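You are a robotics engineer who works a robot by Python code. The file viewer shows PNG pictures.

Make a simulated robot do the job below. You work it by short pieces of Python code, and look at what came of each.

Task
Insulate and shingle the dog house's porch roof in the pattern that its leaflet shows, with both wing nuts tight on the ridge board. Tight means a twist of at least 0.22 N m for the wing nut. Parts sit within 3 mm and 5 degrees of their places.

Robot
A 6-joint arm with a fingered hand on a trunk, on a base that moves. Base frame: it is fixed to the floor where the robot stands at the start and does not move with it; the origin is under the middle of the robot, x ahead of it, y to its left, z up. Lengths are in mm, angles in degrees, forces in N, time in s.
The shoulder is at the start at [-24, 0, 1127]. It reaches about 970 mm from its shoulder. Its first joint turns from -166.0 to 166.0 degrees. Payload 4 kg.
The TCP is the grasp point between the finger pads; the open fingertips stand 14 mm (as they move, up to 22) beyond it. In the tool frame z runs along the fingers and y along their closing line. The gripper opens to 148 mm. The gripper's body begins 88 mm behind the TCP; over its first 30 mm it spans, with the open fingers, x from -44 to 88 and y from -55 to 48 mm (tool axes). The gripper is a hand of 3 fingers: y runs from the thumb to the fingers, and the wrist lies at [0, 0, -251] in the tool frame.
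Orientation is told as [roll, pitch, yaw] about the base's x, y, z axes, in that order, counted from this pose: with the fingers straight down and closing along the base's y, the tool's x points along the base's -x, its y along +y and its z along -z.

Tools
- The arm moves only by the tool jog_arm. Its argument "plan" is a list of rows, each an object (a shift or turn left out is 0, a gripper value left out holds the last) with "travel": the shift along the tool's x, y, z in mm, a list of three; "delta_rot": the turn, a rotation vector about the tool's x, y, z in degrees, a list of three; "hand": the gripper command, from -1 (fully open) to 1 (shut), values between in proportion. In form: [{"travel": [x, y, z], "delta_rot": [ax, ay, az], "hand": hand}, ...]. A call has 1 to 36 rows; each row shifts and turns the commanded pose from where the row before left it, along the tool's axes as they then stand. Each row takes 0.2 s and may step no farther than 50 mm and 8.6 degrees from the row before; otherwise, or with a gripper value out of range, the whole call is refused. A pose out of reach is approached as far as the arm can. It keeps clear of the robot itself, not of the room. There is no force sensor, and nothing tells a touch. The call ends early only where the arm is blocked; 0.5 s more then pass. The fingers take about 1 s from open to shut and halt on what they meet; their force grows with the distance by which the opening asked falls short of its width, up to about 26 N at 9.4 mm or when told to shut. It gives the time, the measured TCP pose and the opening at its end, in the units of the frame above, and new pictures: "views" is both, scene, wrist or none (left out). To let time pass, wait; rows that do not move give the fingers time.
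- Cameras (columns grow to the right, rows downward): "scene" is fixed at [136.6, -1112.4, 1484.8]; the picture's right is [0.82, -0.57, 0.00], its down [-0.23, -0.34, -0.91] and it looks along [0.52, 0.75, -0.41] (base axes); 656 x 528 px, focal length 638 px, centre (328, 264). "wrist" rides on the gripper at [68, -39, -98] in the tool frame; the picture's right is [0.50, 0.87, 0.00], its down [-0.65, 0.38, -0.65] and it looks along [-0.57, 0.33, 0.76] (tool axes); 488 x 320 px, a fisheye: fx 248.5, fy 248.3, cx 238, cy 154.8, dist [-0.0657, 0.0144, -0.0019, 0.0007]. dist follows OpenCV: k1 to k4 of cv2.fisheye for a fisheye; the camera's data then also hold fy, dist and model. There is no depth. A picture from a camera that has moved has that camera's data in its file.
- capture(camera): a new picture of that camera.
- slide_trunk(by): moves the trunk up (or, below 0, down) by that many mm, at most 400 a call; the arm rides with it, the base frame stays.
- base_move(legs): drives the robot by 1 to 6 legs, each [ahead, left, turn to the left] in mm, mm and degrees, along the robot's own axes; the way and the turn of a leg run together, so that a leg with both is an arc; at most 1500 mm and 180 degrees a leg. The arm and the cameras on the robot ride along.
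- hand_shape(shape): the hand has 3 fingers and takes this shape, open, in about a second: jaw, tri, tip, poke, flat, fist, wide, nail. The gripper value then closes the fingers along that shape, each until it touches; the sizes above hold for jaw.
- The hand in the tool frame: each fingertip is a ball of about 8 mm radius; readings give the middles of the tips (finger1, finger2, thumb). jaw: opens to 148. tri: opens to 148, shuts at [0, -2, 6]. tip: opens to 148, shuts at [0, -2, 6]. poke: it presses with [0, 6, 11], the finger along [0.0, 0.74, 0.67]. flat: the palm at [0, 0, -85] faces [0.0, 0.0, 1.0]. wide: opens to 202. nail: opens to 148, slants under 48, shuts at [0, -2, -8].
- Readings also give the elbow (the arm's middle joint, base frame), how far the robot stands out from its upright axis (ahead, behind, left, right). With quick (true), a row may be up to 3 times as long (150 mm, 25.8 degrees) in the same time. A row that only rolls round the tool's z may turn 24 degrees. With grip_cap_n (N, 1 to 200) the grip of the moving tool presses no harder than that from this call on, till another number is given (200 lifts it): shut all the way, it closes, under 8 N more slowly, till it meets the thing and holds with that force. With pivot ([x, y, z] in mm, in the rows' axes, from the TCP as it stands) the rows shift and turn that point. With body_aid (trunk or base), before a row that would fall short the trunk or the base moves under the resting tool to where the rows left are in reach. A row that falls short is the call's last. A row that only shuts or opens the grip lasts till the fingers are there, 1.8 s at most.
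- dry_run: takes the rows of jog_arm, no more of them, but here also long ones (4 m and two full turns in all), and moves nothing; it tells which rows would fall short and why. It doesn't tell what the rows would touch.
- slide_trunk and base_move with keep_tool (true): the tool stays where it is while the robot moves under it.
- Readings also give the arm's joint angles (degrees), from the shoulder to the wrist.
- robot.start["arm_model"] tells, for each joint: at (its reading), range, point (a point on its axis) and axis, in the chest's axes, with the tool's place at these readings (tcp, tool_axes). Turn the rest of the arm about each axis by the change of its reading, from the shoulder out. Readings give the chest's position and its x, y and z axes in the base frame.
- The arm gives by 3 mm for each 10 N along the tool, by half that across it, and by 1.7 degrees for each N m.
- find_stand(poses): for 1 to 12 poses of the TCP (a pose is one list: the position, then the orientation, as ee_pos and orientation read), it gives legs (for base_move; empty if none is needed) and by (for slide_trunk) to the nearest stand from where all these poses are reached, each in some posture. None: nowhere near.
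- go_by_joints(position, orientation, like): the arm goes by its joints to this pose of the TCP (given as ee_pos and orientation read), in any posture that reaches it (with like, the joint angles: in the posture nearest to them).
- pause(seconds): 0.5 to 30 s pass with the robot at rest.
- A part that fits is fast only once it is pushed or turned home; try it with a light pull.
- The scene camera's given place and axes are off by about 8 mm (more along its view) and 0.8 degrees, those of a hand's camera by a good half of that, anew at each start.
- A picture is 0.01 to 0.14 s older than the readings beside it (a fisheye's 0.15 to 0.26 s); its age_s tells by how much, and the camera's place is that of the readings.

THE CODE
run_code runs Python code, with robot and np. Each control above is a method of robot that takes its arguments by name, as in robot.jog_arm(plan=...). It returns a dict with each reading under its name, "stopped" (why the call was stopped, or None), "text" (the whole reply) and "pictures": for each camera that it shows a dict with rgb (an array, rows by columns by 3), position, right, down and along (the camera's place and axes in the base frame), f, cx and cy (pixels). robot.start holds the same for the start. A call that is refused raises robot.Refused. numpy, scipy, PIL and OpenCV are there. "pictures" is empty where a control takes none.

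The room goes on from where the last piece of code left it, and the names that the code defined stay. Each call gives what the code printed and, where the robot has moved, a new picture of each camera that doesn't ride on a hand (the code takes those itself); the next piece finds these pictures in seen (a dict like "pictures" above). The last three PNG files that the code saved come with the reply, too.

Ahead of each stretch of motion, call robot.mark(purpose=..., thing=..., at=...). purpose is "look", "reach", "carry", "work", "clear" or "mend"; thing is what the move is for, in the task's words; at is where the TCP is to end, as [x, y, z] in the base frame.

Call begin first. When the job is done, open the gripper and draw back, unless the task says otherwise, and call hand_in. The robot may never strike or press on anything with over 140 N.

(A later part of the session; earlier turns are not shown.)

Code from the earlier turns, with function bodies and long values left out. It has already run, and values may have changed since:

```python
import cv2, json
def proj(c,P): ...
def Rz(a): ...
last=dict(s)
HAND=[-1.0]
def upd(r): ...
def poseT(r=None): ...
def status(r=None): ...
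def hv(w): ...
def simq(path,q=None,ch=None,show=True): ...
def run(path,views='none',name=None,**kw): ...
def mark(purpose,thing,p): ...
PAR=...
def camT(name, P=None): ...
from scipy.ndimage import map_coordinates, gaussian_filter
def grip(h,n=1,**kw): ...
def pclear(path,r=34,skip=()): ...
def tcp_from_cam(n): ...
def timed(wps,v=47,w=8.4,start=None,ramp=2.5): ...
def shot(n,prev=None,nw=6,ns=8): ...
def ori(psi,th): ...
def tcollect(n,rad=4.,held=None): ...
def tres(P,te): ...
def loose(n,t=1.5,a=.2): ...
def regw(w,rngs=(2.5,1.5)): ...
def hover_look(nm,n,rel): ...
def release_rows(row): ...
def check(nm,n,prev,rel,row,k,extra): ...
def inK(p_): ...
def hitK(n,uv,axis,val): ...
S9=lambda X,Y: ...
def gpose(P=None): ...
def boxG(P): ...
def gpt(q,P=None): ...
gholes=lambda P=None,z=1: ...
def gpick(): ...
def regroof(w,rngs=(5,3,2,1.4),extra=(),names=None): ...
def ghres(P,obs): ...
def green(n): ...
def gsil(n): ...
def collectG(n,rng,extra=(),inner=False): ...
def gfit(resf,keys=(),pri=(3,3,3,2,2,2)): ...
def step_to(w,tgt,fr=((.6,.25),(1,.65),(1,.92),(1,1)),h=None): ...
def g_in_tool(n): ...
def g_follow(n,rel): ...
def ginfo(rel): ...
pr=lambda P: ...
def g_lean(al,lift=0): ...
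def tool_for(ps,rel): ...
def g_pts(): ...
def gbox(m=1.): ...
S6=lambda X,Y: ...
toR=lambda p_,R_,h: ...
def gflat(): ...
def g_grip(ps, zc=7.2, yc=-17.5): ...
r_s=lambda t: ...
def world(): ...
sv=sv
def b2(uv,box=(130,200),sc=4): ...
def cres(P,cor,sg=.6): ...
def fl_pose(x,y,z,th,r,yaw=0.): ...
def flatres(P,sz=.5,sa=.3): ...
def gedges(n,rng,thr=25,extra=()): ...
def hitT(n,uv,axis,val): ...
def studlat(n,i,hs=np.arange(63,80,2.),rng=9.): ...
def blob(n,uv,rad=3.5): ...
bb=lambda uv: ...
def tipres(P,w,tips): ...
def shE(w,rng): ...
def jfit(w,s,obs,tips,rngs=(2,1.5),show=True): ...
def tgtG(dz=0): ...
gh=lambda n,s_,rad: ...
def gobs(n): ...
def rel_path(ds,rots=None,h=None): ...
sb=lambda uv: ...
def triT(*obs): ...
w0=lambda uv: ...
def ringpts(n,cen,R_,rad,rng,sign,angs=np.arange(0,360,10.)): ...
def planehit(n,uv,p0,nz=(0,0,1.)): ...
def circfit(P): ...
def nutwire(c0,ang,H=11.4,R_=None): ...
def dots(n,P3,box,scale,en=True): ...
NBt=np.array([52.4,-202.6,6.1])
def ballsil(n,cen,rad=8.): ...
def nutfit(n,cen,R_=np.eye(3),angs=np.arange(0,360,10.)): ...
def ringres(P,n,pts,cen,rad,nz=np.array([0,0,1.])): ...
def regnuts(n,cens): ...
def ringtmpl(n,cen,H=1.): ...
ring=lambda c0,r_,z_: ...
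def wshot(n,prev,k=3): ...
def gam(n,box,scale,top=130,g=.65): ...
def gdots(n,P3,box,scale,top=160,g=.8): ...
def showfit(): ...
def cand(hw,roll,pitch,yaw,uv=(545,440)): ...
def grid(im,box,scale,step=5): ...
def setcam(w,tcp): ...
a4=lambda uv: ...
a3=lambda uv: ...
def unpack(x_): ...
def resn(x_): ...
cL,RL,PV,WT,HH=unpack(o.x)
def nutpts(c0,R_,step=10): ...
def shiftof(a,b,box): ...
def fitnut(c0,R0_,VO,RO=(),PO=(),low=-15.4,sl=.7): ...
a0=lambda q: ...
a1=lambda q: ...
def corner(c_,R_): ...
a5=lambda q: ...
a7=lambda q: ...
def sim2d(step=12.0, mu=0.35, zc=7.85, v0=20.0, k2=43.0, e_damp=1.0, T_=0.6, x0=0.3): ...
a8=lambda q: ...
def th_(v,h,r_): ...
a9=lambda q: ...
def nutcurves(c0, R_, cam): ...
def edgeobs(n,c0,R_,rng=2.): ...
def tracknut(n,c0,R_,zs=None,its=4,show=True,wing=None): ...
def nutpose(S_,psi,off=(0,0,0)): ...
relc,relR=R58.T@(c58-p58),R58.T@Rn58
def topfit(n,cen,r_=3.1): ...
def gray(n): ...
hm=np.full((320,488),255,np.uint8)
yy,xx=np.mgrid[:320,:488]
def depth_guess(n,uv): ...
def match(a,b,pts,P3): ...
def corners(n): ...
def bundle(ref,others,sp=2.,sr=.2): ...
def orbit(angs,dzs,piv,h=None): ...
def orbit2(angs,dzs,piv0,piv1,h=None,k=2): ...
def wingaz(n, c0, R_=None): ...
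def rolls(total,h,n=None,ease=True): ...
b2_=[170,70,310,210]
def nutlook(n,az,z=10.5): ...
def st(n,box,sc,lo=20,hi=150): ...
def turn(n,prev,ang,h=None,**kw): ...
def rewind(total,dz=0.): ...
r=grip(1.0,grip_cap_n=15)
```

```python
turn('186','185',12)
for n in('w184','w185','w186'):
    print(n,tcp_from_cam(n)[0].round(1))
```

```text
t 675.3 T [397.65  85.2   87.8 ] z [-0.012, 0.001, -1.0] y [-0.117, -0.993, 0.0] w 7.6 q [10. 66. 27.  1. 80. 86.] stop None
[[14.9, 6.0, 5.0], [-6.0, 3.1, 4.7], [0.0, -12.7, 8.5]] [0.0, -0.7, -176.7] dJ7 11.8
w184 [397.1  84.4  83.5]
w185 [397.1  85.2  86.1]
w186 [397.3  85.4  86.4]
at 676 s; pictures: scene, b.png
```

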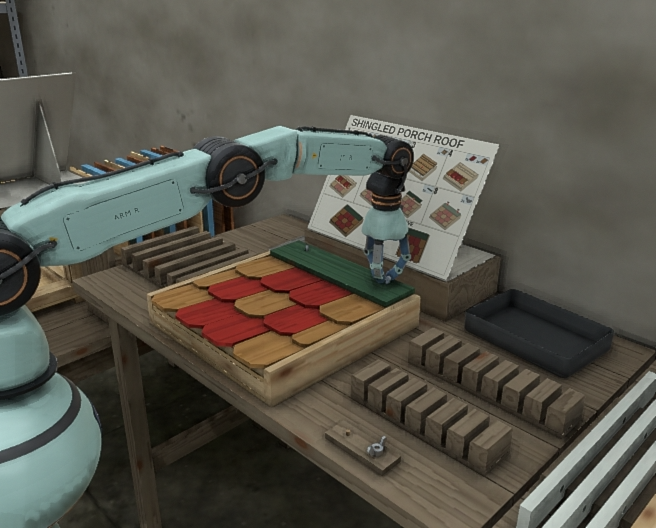

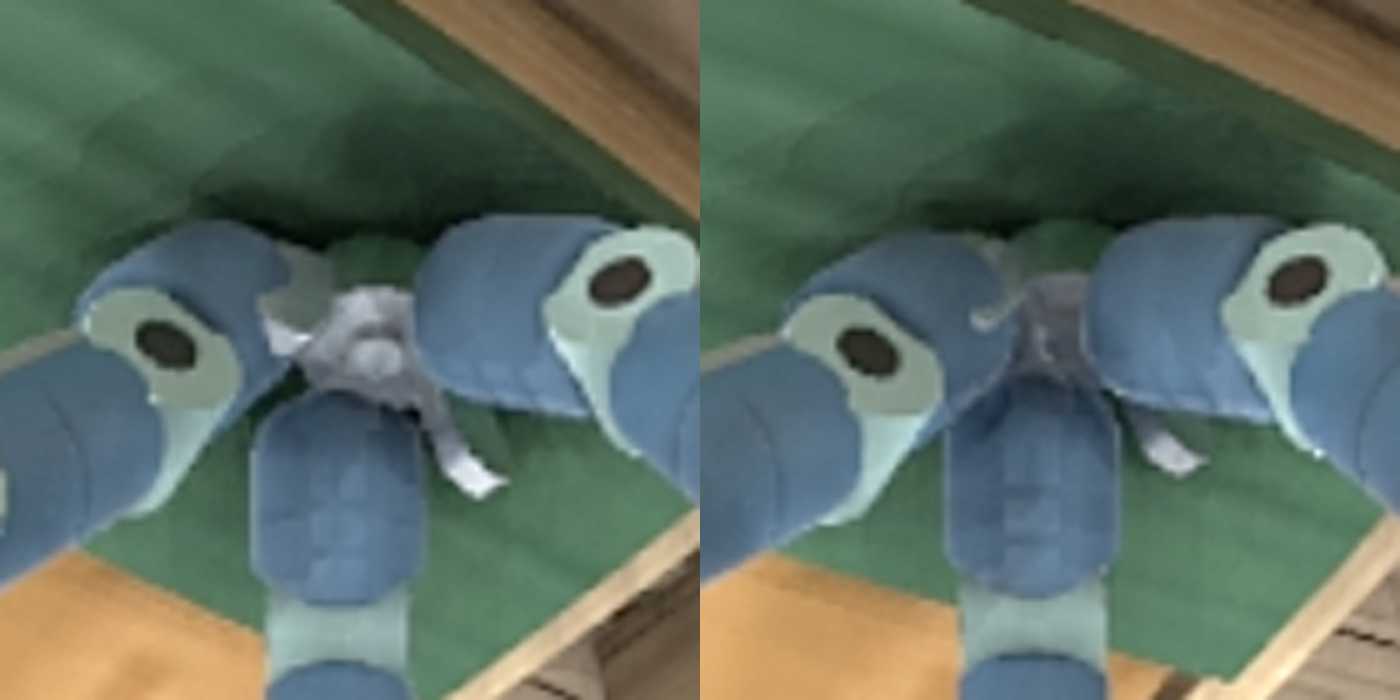

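```python
r=grip(hv(54),n=2); print(r['orientation'],r['joint angles'])
shot('187',None,8,6)
hm0=hm.copy()
def handmask(r_):
    m=np.full((320,488),255,np.uint8)
    cv2.fillPoly(m,[np.array([(60,320),(72,200),(80,130),(160,92),(200,92),(215,108),(262,108),(272,92),(320,92),(400,130),(408,200),(420,320)])],0)
    m[np.hypot(xx-238,yy-155)>238]=0; m[:5]=0; return m
hm=handmask(0)
def rollof(n):
    R_=tcp_from_cam(n)[1]; return np.degrees(np.arctan2(-R_[1,1],-R_[0,1]))
for k in 'xyzabc': PAR['w187_'+k]=0.
_=bundle('w187',['w186','w185','w184'],sp=3.,sr=.5); _=bundle('w187',['w186','w185','w184'],sp=3.,sr=.5)
print(tcp_from_cam('w187')[0].round(2),[round(rollof(n),2) for n in('w187','w186','w185','w184')])
c87,Rn87=nutlook('w187',101,8.5)
sv(np.hstack([gam('w187',b2_,5,170,.8),gdots('w187',nutpts(c87,Rn87),b2_,5,170,.8)]),'b.png')
```

```text
t 677.1 T [403.82  83.91  84.2 ] z [-0.005, 0.001, -1.0] y [-0.122, -0.993, 0.0] w 54.2 q [11. 67. 25.  1. 81. 86.] stop None
[[29.2, 18.2, 6.5], [-30.3, 17.4, 6.2], [0.4, -35.0, 5.8]]
[0.0, -0.3, -177.0] [10.7, 67.0, 0.0, 25.3, 1.4, 80.7, 86.2]
w186 76 tcp [396.72  85.22  87.46] z [-0.51  0.12] sd [0.12 0.11 0.1  0.02 0.05 0.02]
w185 33 tcp [397.74  85.89  87.24] z [-0.56  0.01] sd [0.33 0.44 0.25 0.04 0.08 0.07]
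w184 37 tcp [398.09  83.65  85.32] z [-0.49 -0.04] sd [0.33 0.4  0.23 0.04 0.08 0.06]
med res px 0.20758120057880092
w186 80 tcp [396.88  85.24  87.39] z [-0.5   0.14] sd [0.13 0.12 0.11 0.02 0.05 0.02]
w185 36 tcp [398.09  85.26  86.86] z [-0.62  0.07] sd [0.34 0.47 0.27 0.04 0.09 0.06]
w184 35 tcp [398.19  83.7   85.78] z [-0.45  0.01] sd [0.35 0.44 0.27 0.04 0.09 0.06]
med res px 0.21288228599734182
[401.56  82.59  84.8 ] [np.float64(83.09), np.float64(83.41), np.float64(95.25), np.float64(95.27)]
w187 top in tool [-1.46 -0.83  8.52] tilt [ 2.8 -3.1] px [235.46 144.42]
at 678 s; pictures: scene, b.png
```

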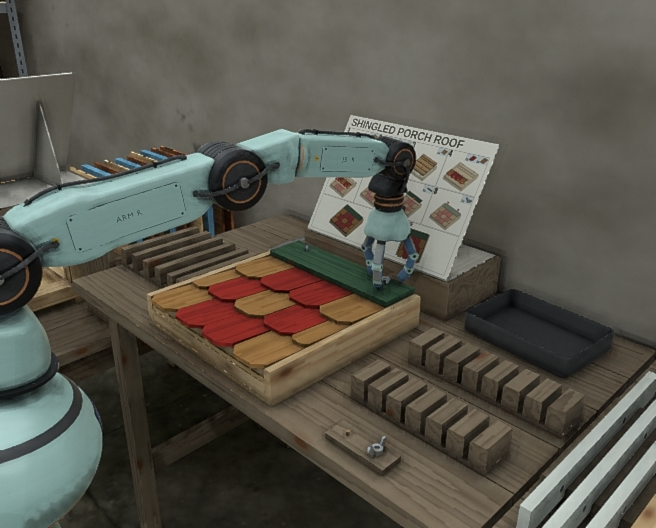

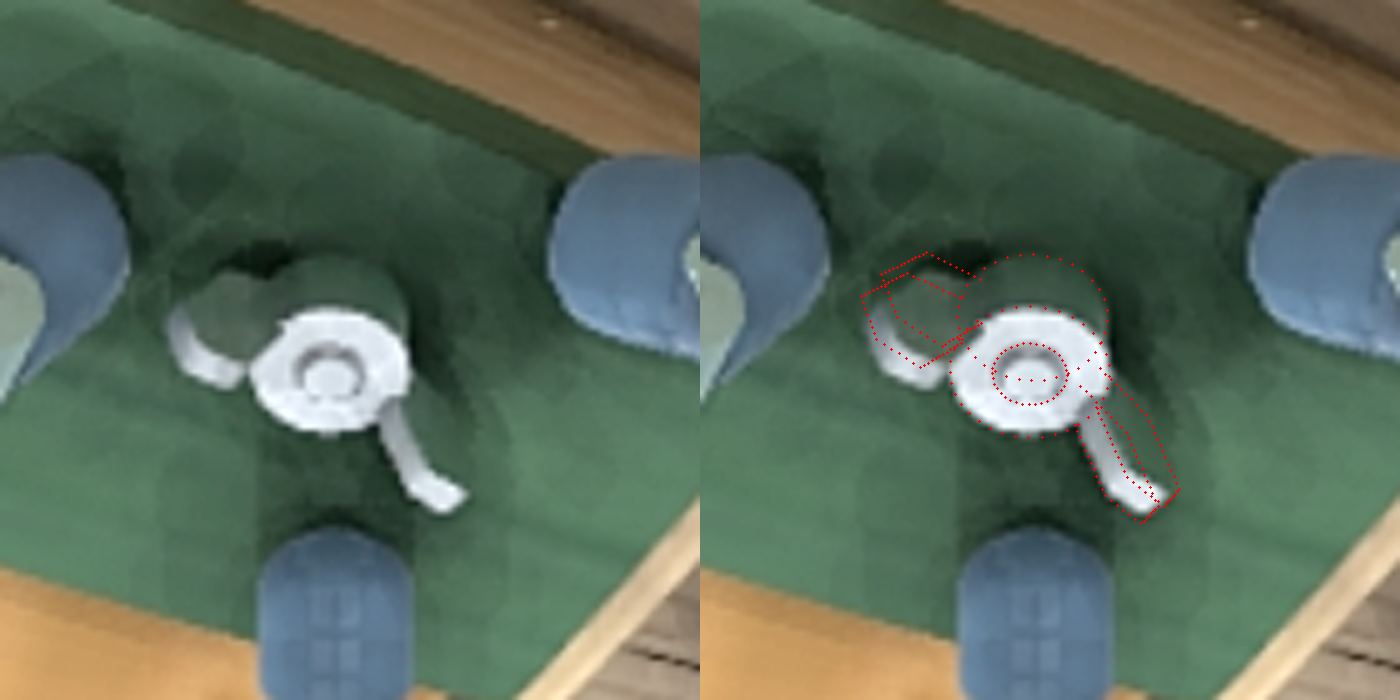

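```python
def wingang(n,az0,z=8.5,c0=None):
    # upright nut: centre from the hub rings, wing line from the bright top face of the wing away from the camera
    pc,Rc=tcp_from_cam(n); cam=camT(n)
    c_,_=tracknut(n,pc+Rc@[0,0,z] if c0 is None else c0,Rc@Rz(az0)@np.diag([1,-1,-1]),zs=.05,show=False)
    g=cv2.GaussianBlur(cam['rgb'][...,2].astype(float),(0,0),.6); best=[]
    for az in np.arange(az0-20,az0+20.1,.25):
        R_=Rc@Rz(az)@np.diag([1,-1,-1]); s=0
        for sg in(1,-1):
            e=np.array([[sg*(PV[i,0]+t*(PV[i+1,0]-PV[i,0])),0,PV[i,1]+t*(PV[i+1,1]-PV[i,1])] for i,ts in((0,np.arange(.4,1,.1)),(1,np.arange(0,1,.15))) for t in ts])
            for y_ in(-1,0,1):
                uv=proj(cam,c_+(e+[0,y_,0])@R_.T); s+=map_coordinates(g,[uv[:,1],uv[:,0]],order=1).mean()
        best.append((s,az))
    az=max(best)[1]; wT=Rc@Rz(az)[:,0]
    print(n,'axis in tool',(Rc.T@(c_-pc)).round(2),'wing az tool',az,'bench',round(np.degrees(np.arctan2(wT[1],wT[0]))%180,1)); return c_,az
for n,a0 in(('w177',120),('w182',120),('w187',100)): cN,azN=wingang(n,a0)
pc,Rc=tcp_from_cam('w187'); off=Rc.T@(cN-pc); off[2]=0
pivC=np.array([9.5,-5.5,0]); sh=off-pivC+[0,0,-2]; print(sh)
pa,Ra=poseT(); mark('work','wing nut',pa+Ra@sh)
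rows=[dict(travel=list(sh*.6),hand=hv(54)),dict(travel=list(sh*.4),hand=hv(54)),dict(hand=hv(40)),dict(hand=hv(28))]
r=upd(robot.jog_arm(plan=rows,grip_cap_n=200)); HAND[0]=hv(28); status(r); print(r['fingertips'],r['orientation'])
shot('188',None,8,4)
pc,Rc=tcp_from_cam('w188'); c88,az88=wingang('w188',azN,c0=pc+Rc@[9.5,-5.5,10.5])
sv(np.hstack([gam('w188',b2_,5,170,.8),gdots('w188',nutpts(c88,Rc@Rz(az88)@np.diag([1,-1,-1])),b2_,5,170,.8)]),'b.png')
```

```text
w177 axis in tool [-2.71  0.79  8.49] wing az tool 116.25 bench 153.7
w182 axis in tool [-0.22 -0.14  8.51] wing az tool 117.0 bench 152.9
w187 axis in tool [-1.46 -0.82  8.52] wing az tool 96.75 bench 76.3
[-10.96   4.68  -2.  ]
t 680.0 T [389.72  78.78  86.2 ] z [-0.005, 0.001, -1.0] y [-0.12, -0.993, 0.0] w 27.3 q [11. 62. 36.  2. 75. 86.] stop None
[[19.0, 11.1, 5.9], [-18.2, 10.5, 5.9], [0.7, -22.4, 5.4]] [0.0, -0.3, -176.9]
w188 axis in tool [10.03 -5.59 10.51] wing az tool 97.25 bench 75.8
at 681 s; pictures: scene, b.png
```

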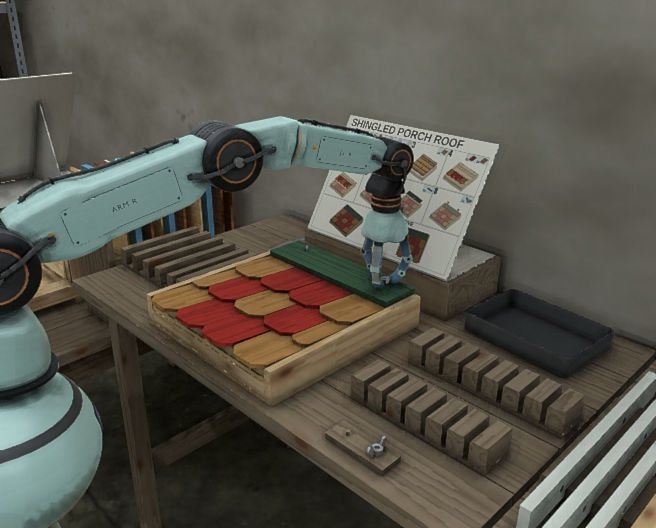

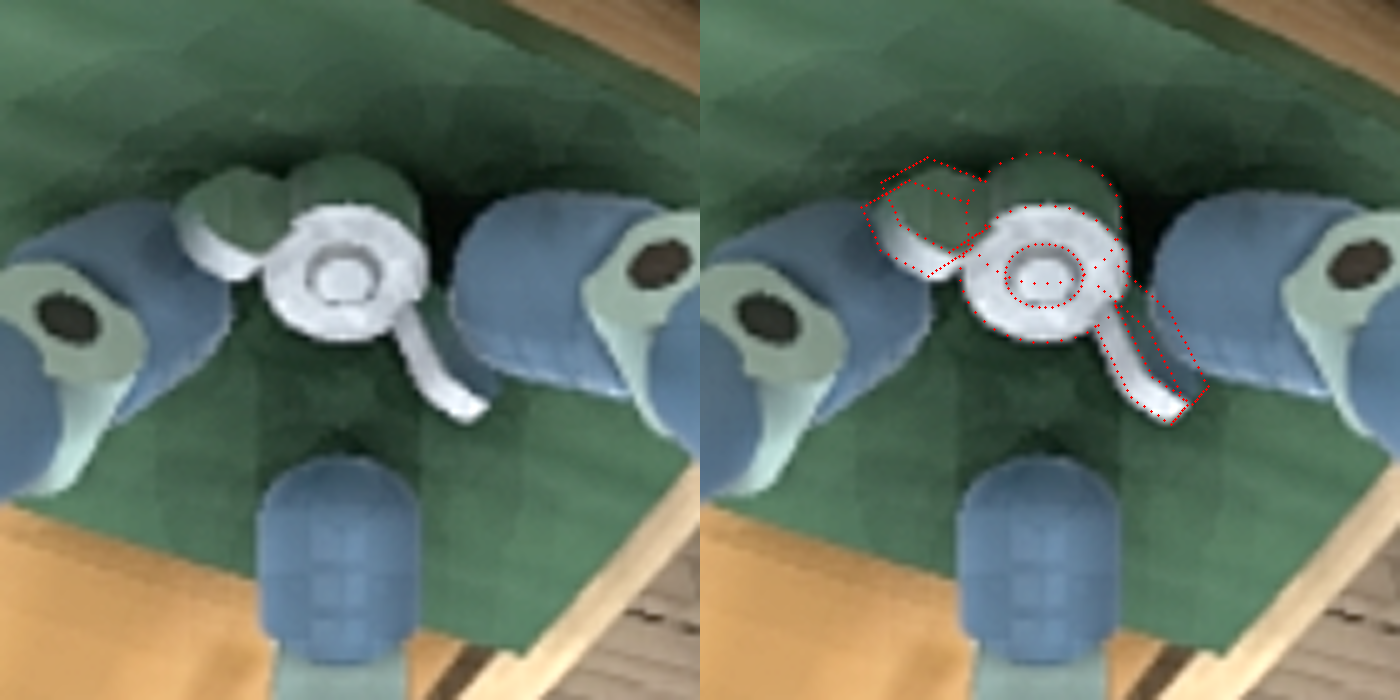

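```python
pivC=np.array([9.9,-5.6,0])
def couple(n,ref,ang,cum,az0):
    k=max(2,int(np.ceil(ang/7))); path=orbit(np.linspace(0,ang,k+1)[1:],[0]*k,pivC); mark('work','wing nut',path[-1][0])
    r=run(path); print(r['fingertips'],r['orientation'])
    shot(n,None,8,4); w='w'+n
    bundle(ref,[w],sp=3.,sr=.5); bundle(ref,[w],sp=3.,sr=.5)
    print('hand turned',round(rollof(ref)-rollof(w),2),'of',cum,'lag',round(cum-(rollof(ref)-rollof(w)),2))
    pc,Rc=tcp_from_cam(w); c_,az=wingang(w,az0,c0=pc+Rc@[9.5,-5.5,10.5]); print('stud in bench',c_.round(1))
    sv(np.hstack([gam(w,b2_,5,170,.8),gdots(w,nutpts(c_,Rc@Rz(az)@np.diag([1,-1,-1])),b2_,5,170,.8)]),'b.png')
print(c88)
couple('189','w188',24,24,82)
```

```text
[399.79  83.77  75.48]
t 681.9 T [388.81  83.41  87.7 ] z [0.0, 0.0, -1.0] y [-0.512, -0.859, 0.0] w 28.5 q [ 11.  61.  38.   1.  74. 110.] stop None
[[22.3, 10.3, 6.3], [-19.0, 10.9, 6.3], [0.7, -22.4, 5.4]] [0.0, 0.0, 159.2]
w189 11 tcp [386.71  83.27  82.92] z [-0.47  0.38] sd [0.39 0.67 0.71 0.22 0.4  0.13]
med res px 0.1121575656066085
w189 13 tcp [384.33  81.82  76.94] z [-0.45  1.99] sd [0.36 0.81 0.87 0.16 0.25 0.1 ]
med res px 0.09428372460357792
hand turned 25.08 of 24 lag -1.08
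w189 axis in tool [ 9.01 -6.06 10.54] wing az tool 81.75 bench 66.3
stud in bench [395.1  82.6  66.3]
at 682 s; pictures: scene, b.png
```

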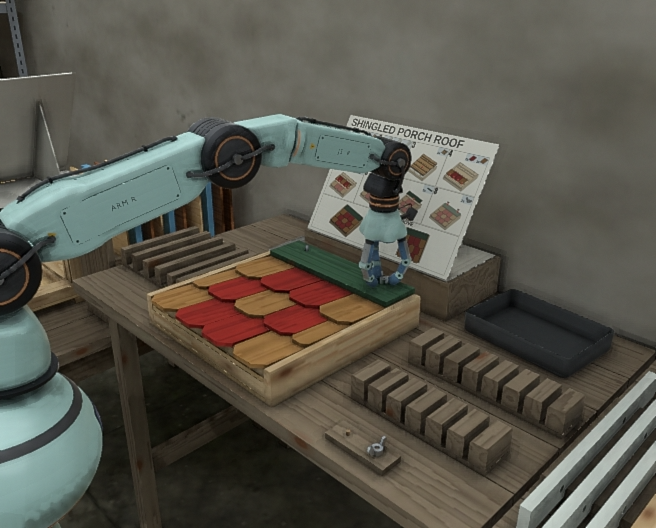

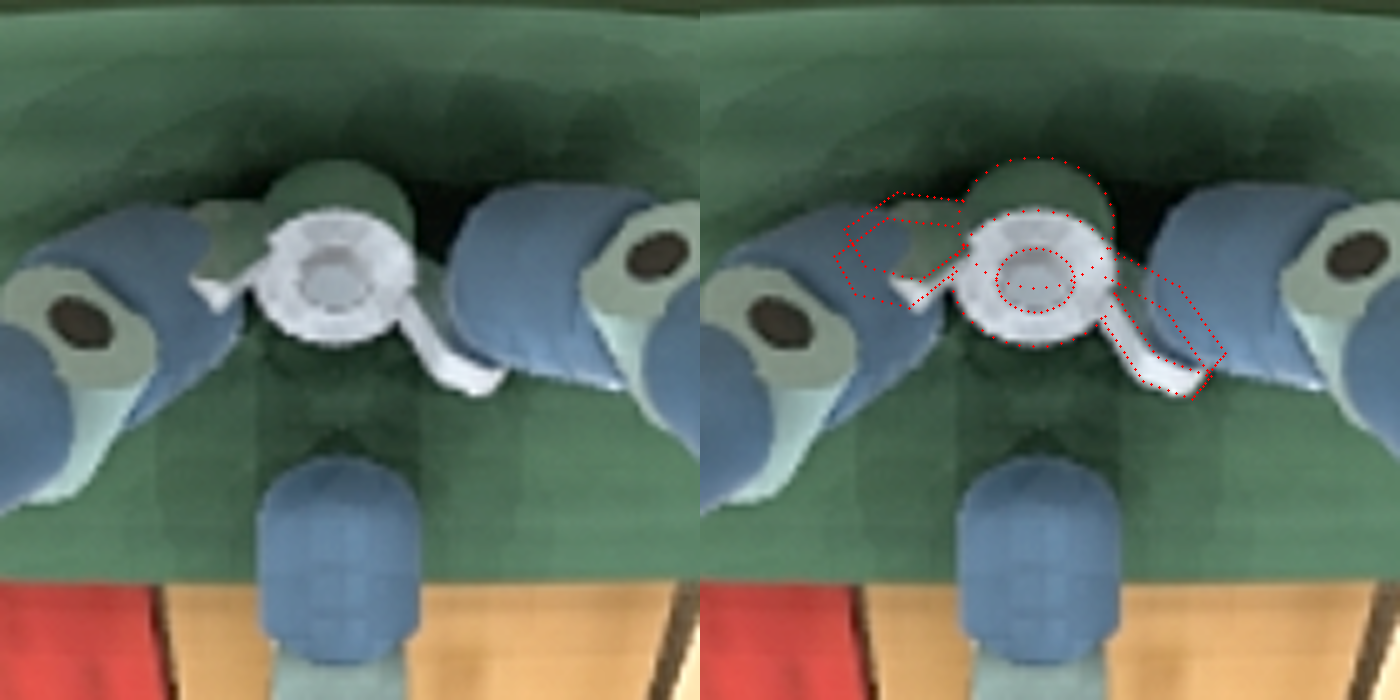

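```python
for k in 'xyzabc': PAR['w189_'+k]=0.
print(last['joint angles'])
CUM=[24.]
def couple(n,prev,ang,az0,y0):
    k=max(2,int(np.ceil(ang/7))); path=orbit(np.linspace(0,ang,k+1)[1:],[0]*k,pivC); mark('work','wing nut',path[-1][0])
    r=run(path); CUM[0]+=ang; print(r['fingertips'],r['joint angles'],'yaw lag',round((r['orientation'][2]-(y0-CUM[0])+180)%360-180,2))
    shot(n,None,8,4); w='w'+n
    pc,Rc=tcp_from_cam(w); c_,az=wingang(w,az0,c0=pc+Rc@[9.5,-5.5,10.5])
    sv(np.hstack([gam('w'+prev,b2_,5,170,.8),gam(w,b2_,5,170,.8)]),'b.png')
couple('190','189',20,78,-176.95)
```

```text
[10.8, 60.8, 0.0, 37.7, 1.5, 74.1, 109.7]
t 683.6 T [391.03  86.78  85.8 ] z [0.001, -0.001, -1.0] y [-0.772, -0.636, 0.0] w 29.0 q [ 10.  61.  38.   1.  74. 130.] stop None
[[21.7, 10.9, 6.4], [-19.0, 10.9, 6.3], [-0.4, -21.3, 5.3]] [10.4, 60.7, 0.0, 37.9, 1.2, 73.9, 130.1] yaw lag 0.45
w190 axis in tool [ 8.96 -5.95 10.51] wing az tool 77.25 bench 52.3
at 684 s; pictures: scene, b.png
```

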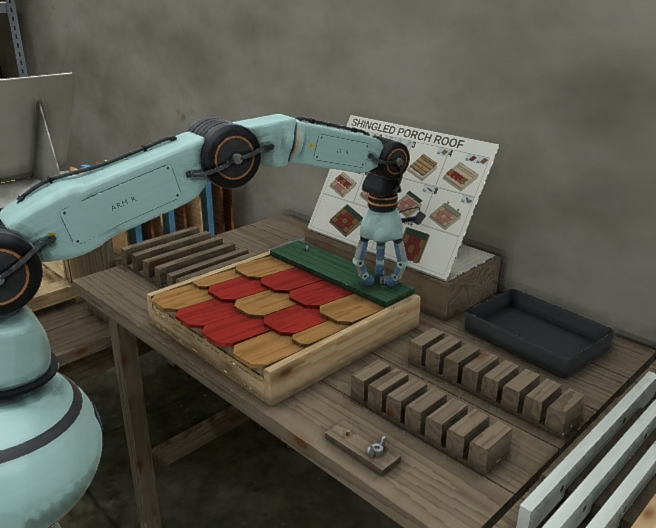

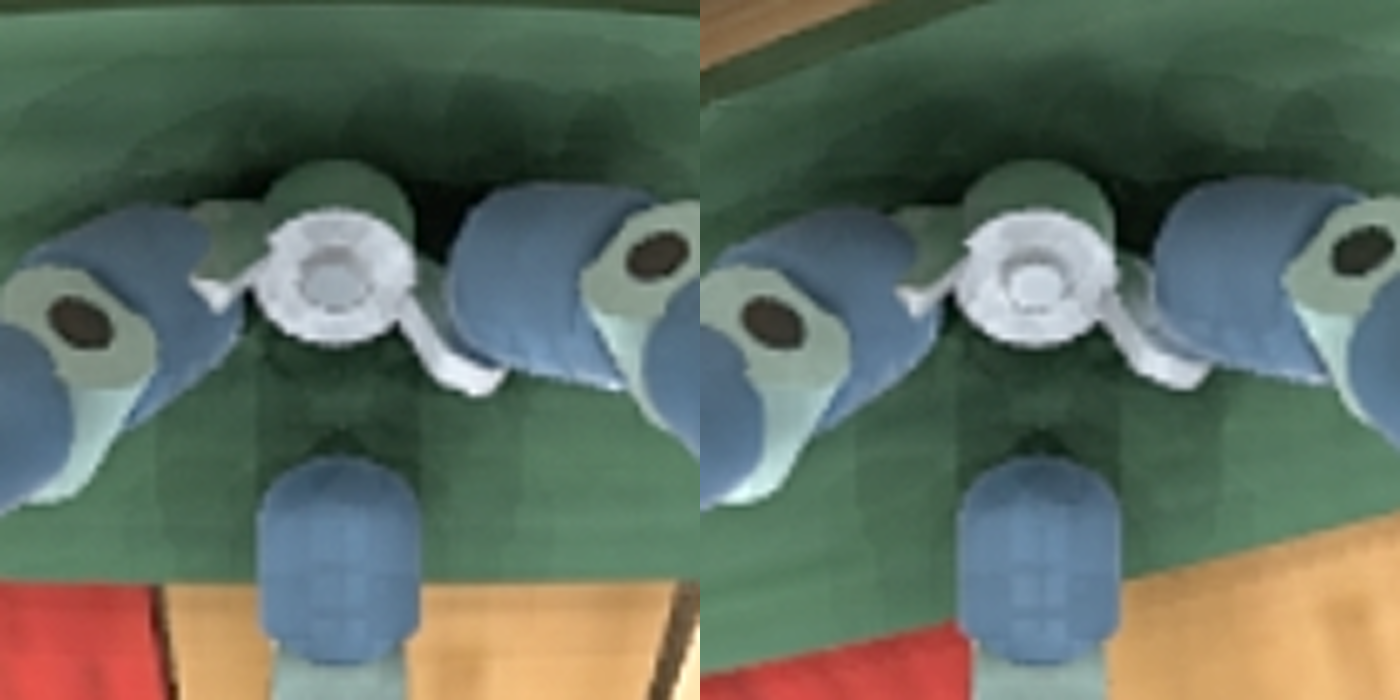

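```python
couple('191','190',22,73,-176.95)
```

```text
t 685.4 T [393.64  91.8   87.5 ] z [-0.001, -0.002, -1.0] y [-0.952, -0.307, 0.002] w 27.4 q [ 10.  61.  36.   1.  75. 152.] stop None
[[21.5, 11.5, 7.0], [-19.0, 10.9, 6.3], [0.0, -20.6, 5.8]] [10.0, 61.4, 0.0, 36.5, 1.2, 74.7, 152.0] yaw lag 0.85
w191 axis in tool [ 9.23 -5.78 10.5 ] wing az tool 75.5 bench 32.6
at 686 s; pictures: scene, b.png
```

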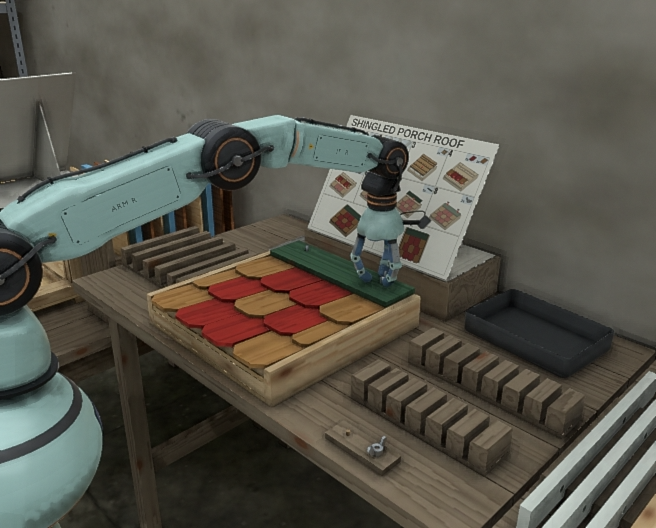

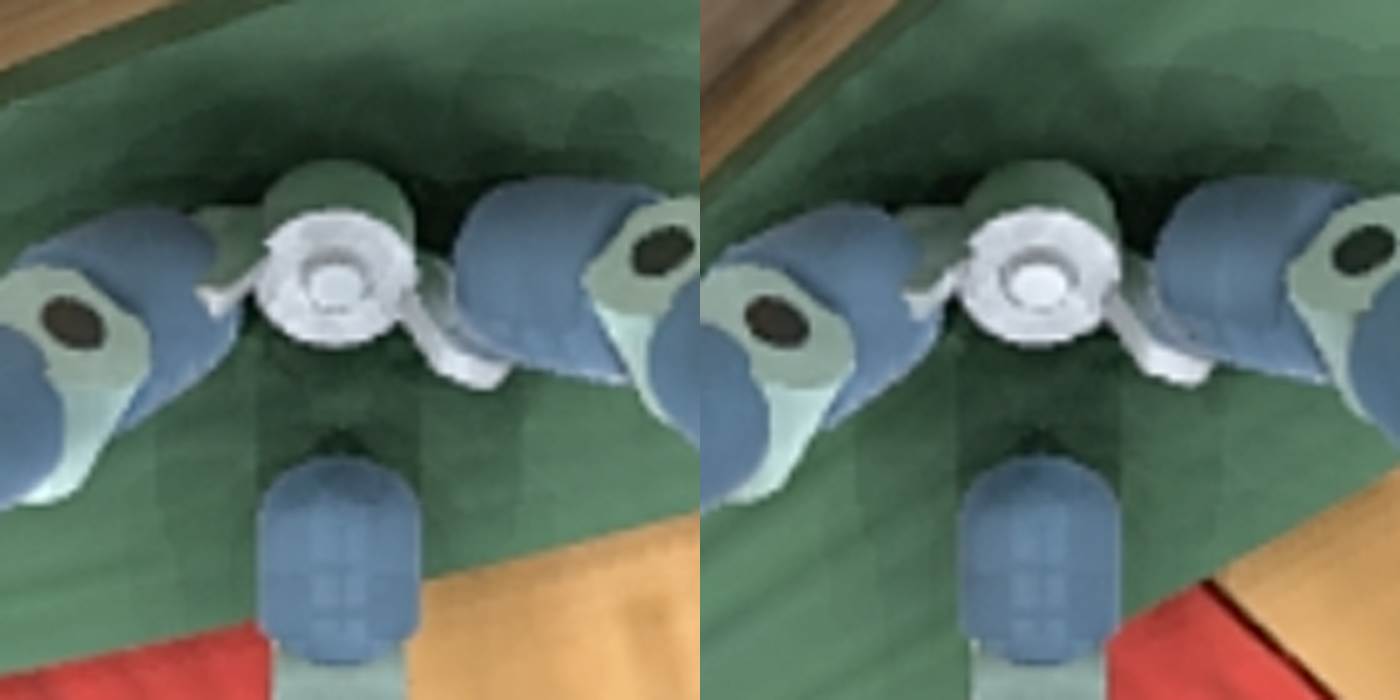

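```python
pa,Ra=poseT(); mark('clear','wing nut',pa)
r=upd(robot.jog_arm(plan=[dict(travel=[-2,0,0],hand=hv(48)),dict(hand=hv(64))])); HAND[0]=hv(64); status(r); print(r['fingertips'],r['orientation'],r['joint angles'],'yaw lag',round((r['orientation'][2]-(-176.95-CUM[0])+180)%360-180,2))
shot('192',None,8,6)
_=bundle('w192',['w191'],sp=3.,sr=.5); _=bundle('w192',['w191'],sp=3.,sr=.5)
print(tcp_from_cam('w192')[0].round(2),'spring-back',round(rollof('w191')-rollof('w192'),2))
pc,Rc=tcp_from_cam('w192'); c92,az92=wingang('w192',75,c0=pc+Rc@[11.5,-5.5,10.5])
for n in('w189','w190','w191'): print(n,'finger1',shiftof('w188',n,[292,112,312,134]),'thumb',shiftof('w188',n,[172,122,196,146]))
sv(np.hstack([gam('w191',b2_,5,170,.8),gam('w192',b2_,5,170,.8)]),'b.png')
```

```text
t 687.0 T [393.16  93.71  86.3 ] z [-0.002, -0.001, -1.0] y [-0.956, -0.292, 0.002] w 63.6 q [ 10.  61.  37.   1.  75. 153.] stop None
[[32.4, 22.3, 5.8], [-34.9, 19.4, 5.9], [0.2, -40.0, 6.0]] [0.1, 0.0, 117.0] [9.9, 61.3, 0.0, 36.7, 1.3, 74.6, 152.8] yaw lag -0.05
w191 73 tcp [392.62  92.89  86.1 ] z [ 0.01 -0.21] sd [0.04 0.03 0.05 0.02 0.02 0.01]
med res px 0.09693270179850799
w191 76 tcp [392.62  92.89  86.1 ] z [ 0.01 -0.2 ] sd [0.04 0.04 0.05 0.02 0.02 0.01]
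med res px 0.11096426004773363
[392.48  94.39  86.18] spring-back 0.97
w192 axis in tool [10.74 -5.49 10.51] wing az tool 75.0 bench 32.0
w189 finger1 (array([-0.47, -1.62], dtype=float32), 0.941) thumb (array([2.48, 0.97], dtype=float32), 0.938)
w190 finger1 (array([ 0.46, -2.69], dtype=float32), 0.934) thumb (array([1.11, 1.03], dtype=float32), 0.991)
w191 finger1 (array([ 0.76, -2.83], dtype=float32), 0.994) thumb (array([1.79, 0.81], dtype=float32), 0.991)
at 688 s; pictures: scene, b.png
```

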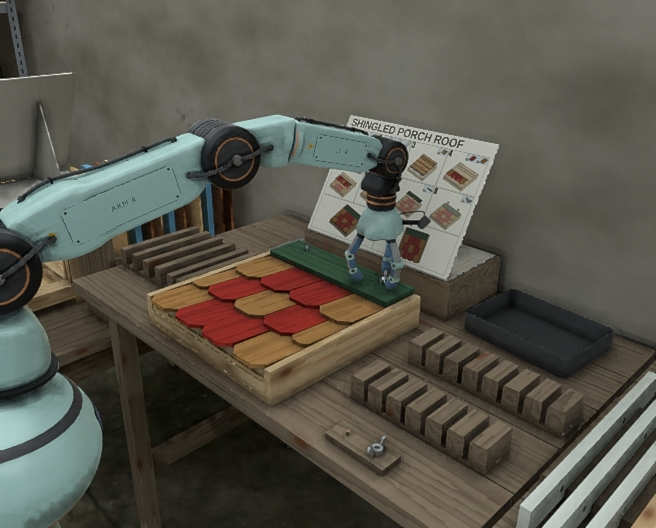

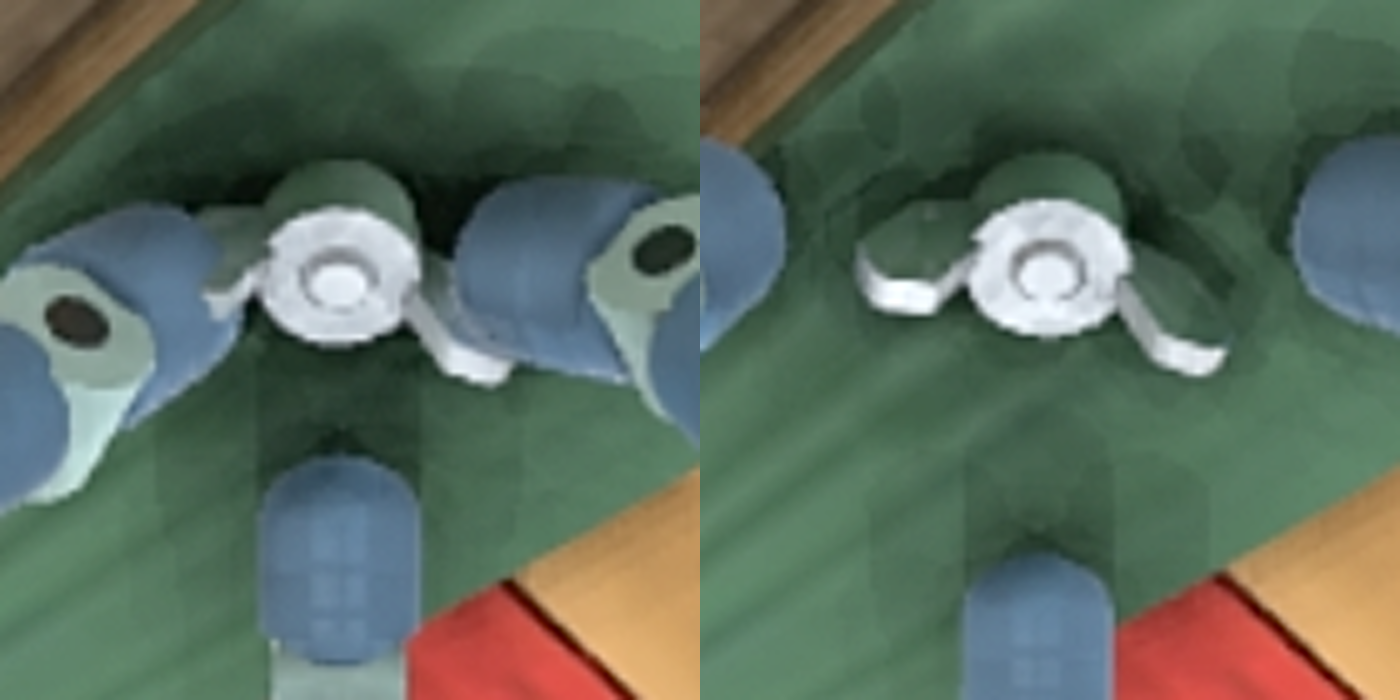

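```python
pa,Ra=poseT(); NB=np.array(NBt,float); angB=-.7
psiB=angB+180-120-360; eB=np.array([np.cos(np.radians(angB+180)),np.sin(np.radians(angB+180)),0]); tgB=NB+21*eB+[0,0,11.5]; print(psiB,tgB,rollof('w192'))
hov=tgB+[2,1,27]
wps=[(pa+[-2,-1,24],Ra,hv(64)),(pa+[-60,-45,48],ori(-330,90),hv(60)),(hov+[70,60,70],ori(psiB-4,90),hv(22)),(hov+[8,7,22],ori(psiB,90),hv(12)),(hov,ori(psiB,90),hv(12))]
path=timed(wps,v=45,w=8.2)
# whole steps of the opening, so that the fingers close in one go
hs=[hv(64)]*4+[hv(w_) for w_ in(54,44,34,23,12)]; path=[(p_,R_,hs[min(i,len(hs)-1)]) for i,(p_,R_,_) in enumerate(path)]
Q,e=simq(path); print(pclear(path[3:]),np.array([p[0] for p in path]).round())
mark('reach','wing nut',hov)
r=run(path); print(r['fingertips'])
shot('193',None,8,4)
print(tcp_from_cam('w193')[0],nutfit('w193',NB))
b=[180,30,300,170]
sv(np.hstack([gam('w193',b,5,160,.8),gdots('w193',nutpts(NB,Rz(angB)),b,5,160,.8)]),'a.png')
```

```text
-300.7 [  31.4  -202.34   17.6 ] 16.996124775701404
rows 13 err 0.1 margin 19 max dq [ 5.  8. 14.  1.  6. 10.] end [51. 38. 98.  9. 40. 63.]
(21.8, 'leaf', 46) [[ 393.   94.   87.]
 [ 393.   94.   94.]
 [ 382.   86.  121.]
 [ 345.   58.  134.]
 [ 306.   28.  134.]
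 [ 269.   -3.  133.]
 [ 230.  -34.  131.]
 [ 193.  -65.  128.]
 [ 156.  -97.  123.]
 [ 119. -128.  118.]
 [  82. -159.  106.]
 [  52. -186.   80.]
 [  35. -200.   52.]
 [  33. -201.   45.]]
t 690.6 T [  32.11 -202.09   45.1 ] z [-0.001, 0.001, -1.0] y [-0.512, -0.859, 0.0] w 12.6 q [51. 38. 98.  9. 40. 63.] stop None
[[12.2, 6.3, 6.2], [-12.2, 5.4, 5.6], [-0.1, -14.6, 5.4]]
[  31.26 -201.22   45.19] (array([  51.96, -200.15,    6.1 ]), array([  51.96, -200.15,    4.22]), array([  51.95, -200.14,    9.05]))
at 691 s; pictures: scene, a.png
```

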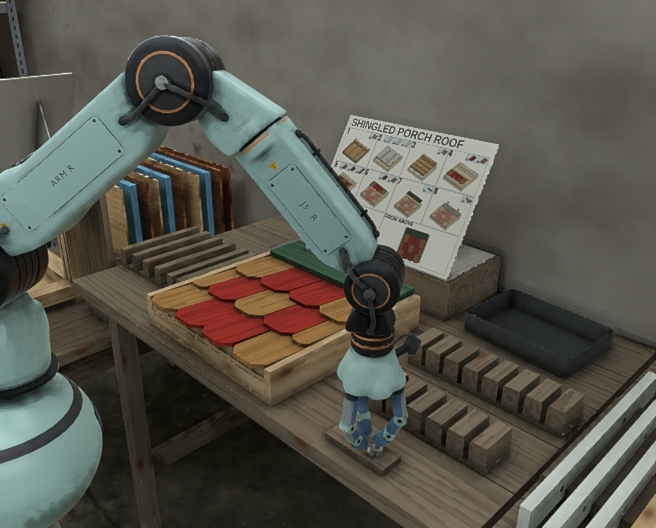

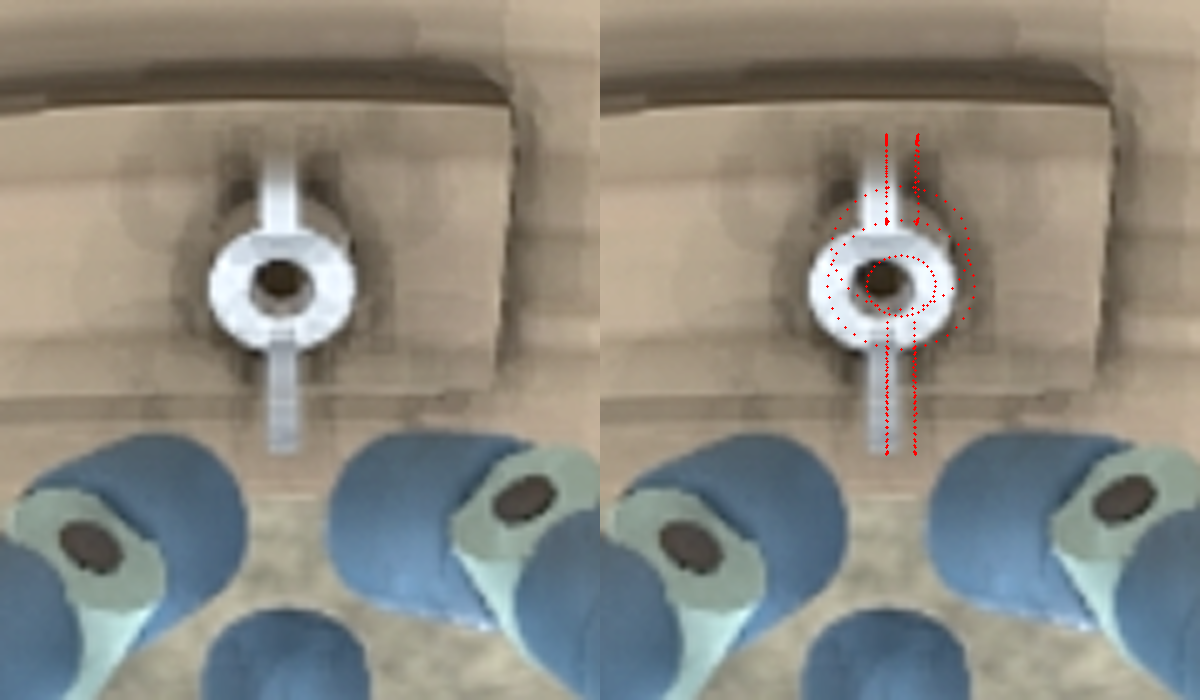

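```python
pc,Rc=tcp_from_cam('w193'); NB2=np.array([51.96,-200.15,6.1])
d=NB2+21*eB+[0,0,11.5]-pc; print(d)
pa,Ra=poseT(); mark('reach','wing nut',pa+d)
r=run(rel_path([d*[.7,.7,.2],d*[1,1,.55],d*[1,1,.85],d])); print(r['fingertips'])
shot('194','193',8,4); setcam('w194',pc+d)
f194=nutfit('w194',NB2); print(f194)
print(triT(('w193',proj(camT('w193'),NB2)[0]),('w194',proj(camT('w194'),f194[0])[0])))
print('px now',proj(camT('w194'),f194[0]),'px at first nut',proj(camT('w155'),[62.5,-91.75,-5.8]))
b=[180,50,300,190]
sv(np.hstack([gam('w155',b,5,160,.8),gam('w194',b,5,160,.8)]),'a.png')
sv(gam('s194',[340,410,420,480],11,200,.8),'b.png')
```

```text
[ -0.3    1.32 -27.59]
t 692.2 T [  32.44 -200.83   17.4 ] z [-0.001, 0.001, -1.0] y [-0.512, -0.859, 0.0] w 12.6 q [51. 41. 98. 10. 37. 62.] stop None
[[12.2, 6.3, 6.2], [-12.2, 5.4, 5.6], [-0.1, -14.6, 5.4]]
(array([  50.74, -199.74,    6.1 ]), array([  50.74, -199.74,    4.29]), array([  50.8 , -199.51,    9.13]))
(array([  56.54, -200.07,   15.6 ]), [0.2, 0.2])
px now [[237.24 111.09]] px at first nut [[237.09 109.2 ]]
at 693 s; pictures: scene, a.png, b.png
```

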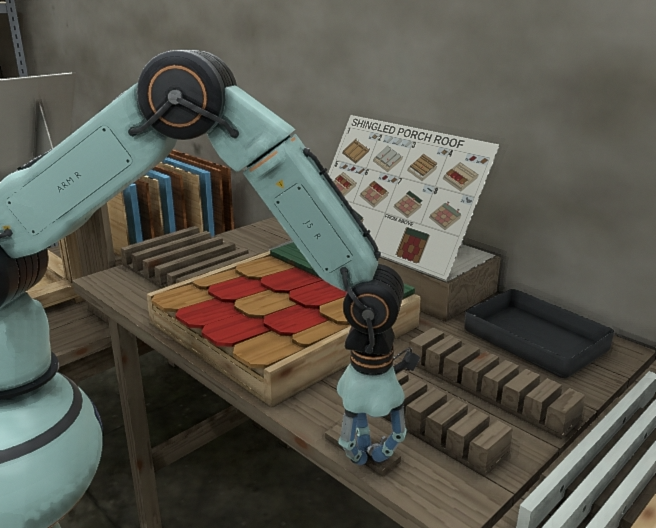

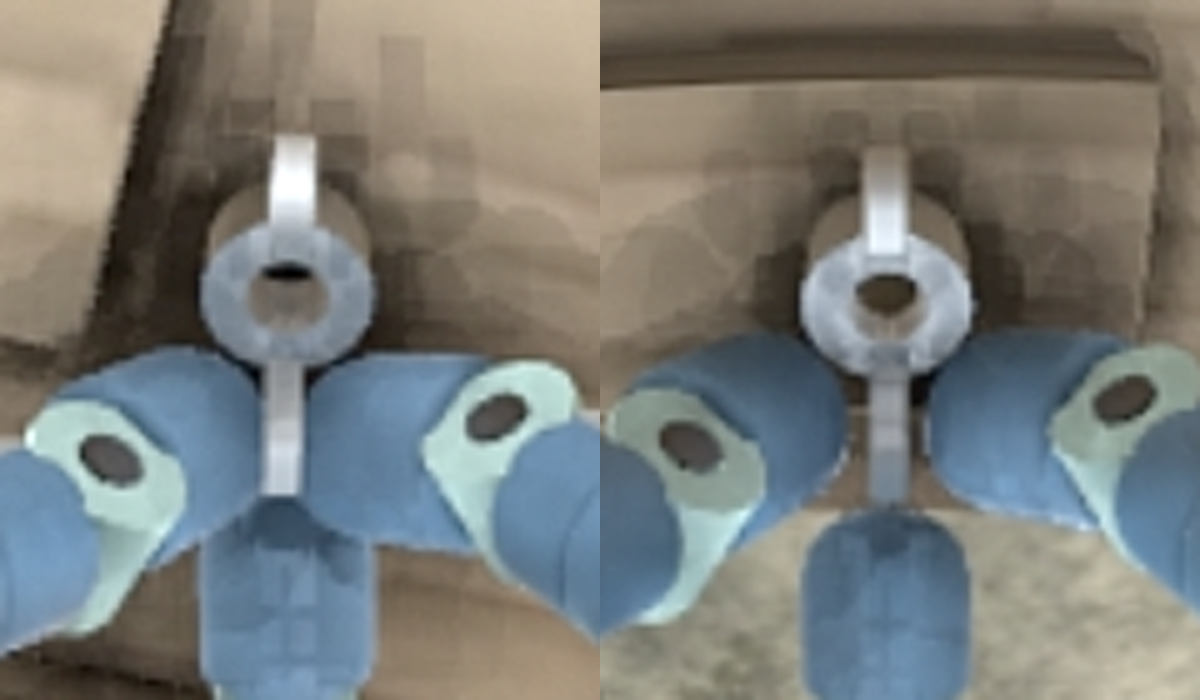

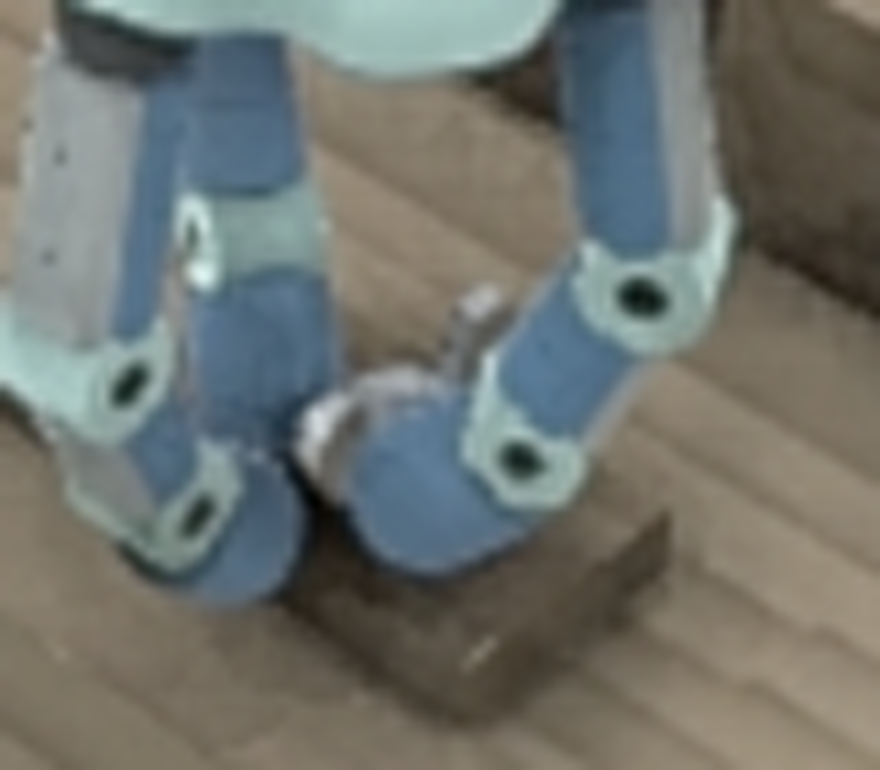

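```python
pa,Ra=poseT(); mark('reach','wing nut',pa)
r=upd(robot.jog_arm(plan=[dict(travel=[-1.,-.35,.5]),dict(hand=1.)],grip_cap_n=8)); HAND[0]=1.; status(r)
if r['width']>4: r=grip(1.)
print(r['fingertips'])
wshot('195','194',4)
sv(np.hstack([gam('w156',b,5,160,.8),gam('w195',b,5,160,.8)]),'a.png')
```

```text
t 693.8 T [  31.92 -200.33   17.7 ] z [-0.001, 0.001, -1.0] y [-0.512, -0.859, 0.0] w 1.7 q [51. 41. 98. 10. 37. 62.] stop None
[[7.5, 5.1, 5.8], [-4.5, 3.1, 4.4], [0.2, -9.4, 6.0]]
at 694 s; pictures: scene, a.png
```

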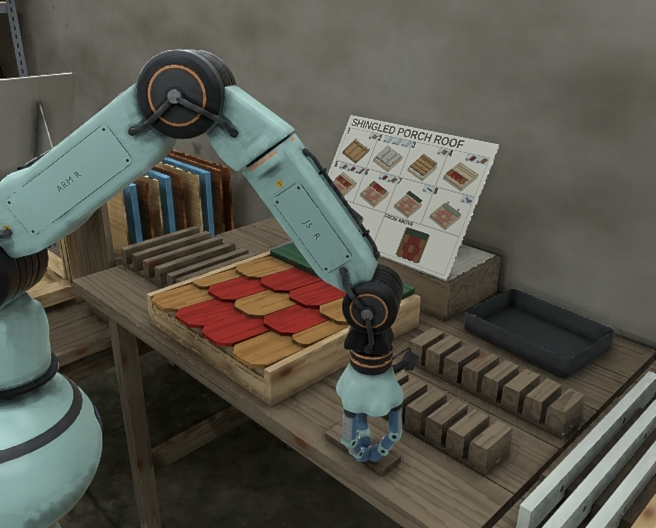

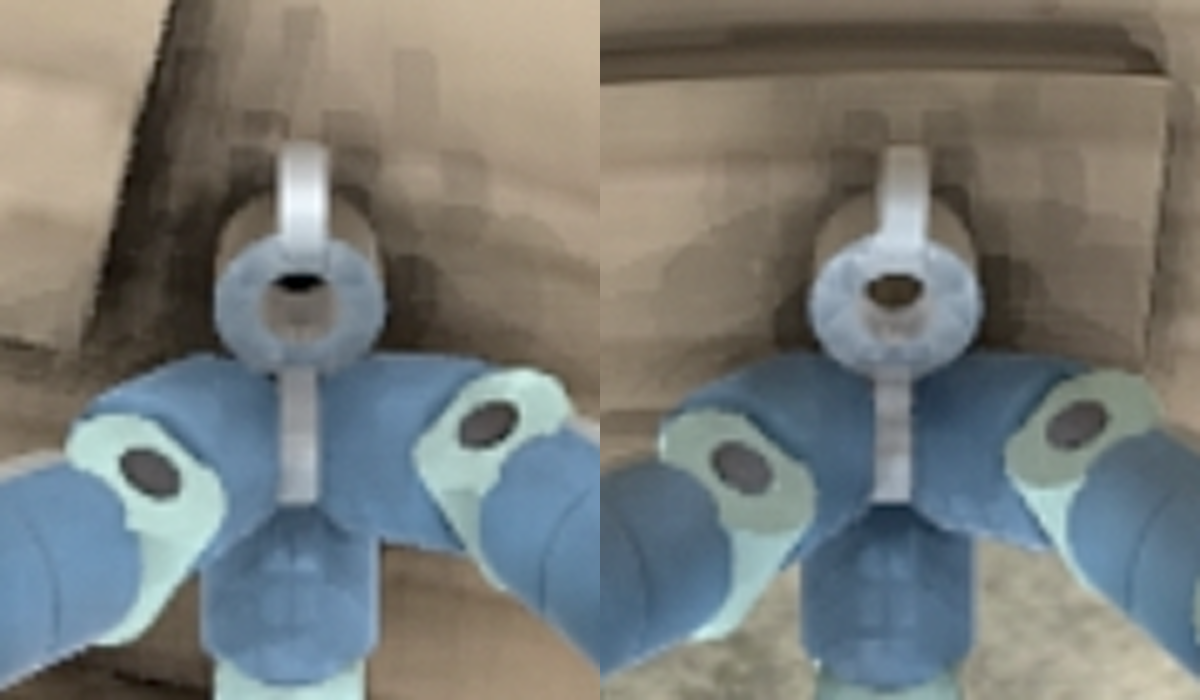

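```python
pa,Ra=poseT(); mark('carry','wing nut',pa+[0,0,14])
r=run(rel_path([(0,0,1.5),(0,0,4),(0,0,7),(0,0,11),(0,0,14)])); print(r['fingertips'])
wshot('196','195',4)
pc,Rc=tcp_from_cam('w196'); c96,Rn96=tracknut('w196',pc+Rc@relc,Rc@relR,zs=.05); print(Rc.T@(c96-pc),np.degrees(Rc.T@Rn96[:,2]))
sv(np.hstack([gam('w158',b,5,160,.8),gam('w196',b,5,160,.8)]),'a.png')
```

```text
t 695.6 T [  31.34 -200.73   31.1 ] z [-0.001, 0.001, -1.0] y [-0.512, -0.859, 0.0] w 0.7 q [51. 40. 98.  9. 38. 62.] stop None
[[7.5, 5.1, 5.8], [-4.5, 3.1, 4.4], [0.2, -9.4, 6.0]]
w196 top [  49.67 -199.88   17.81] axis deg [ 6.8 -0.6] base [  48.29 -199.75    6.11] n 58 rms 0.45
[17.07 -9.6  12.26] [  6.14  -2.96 -56.89]
at 696 s; pictures: scene, a.png
```

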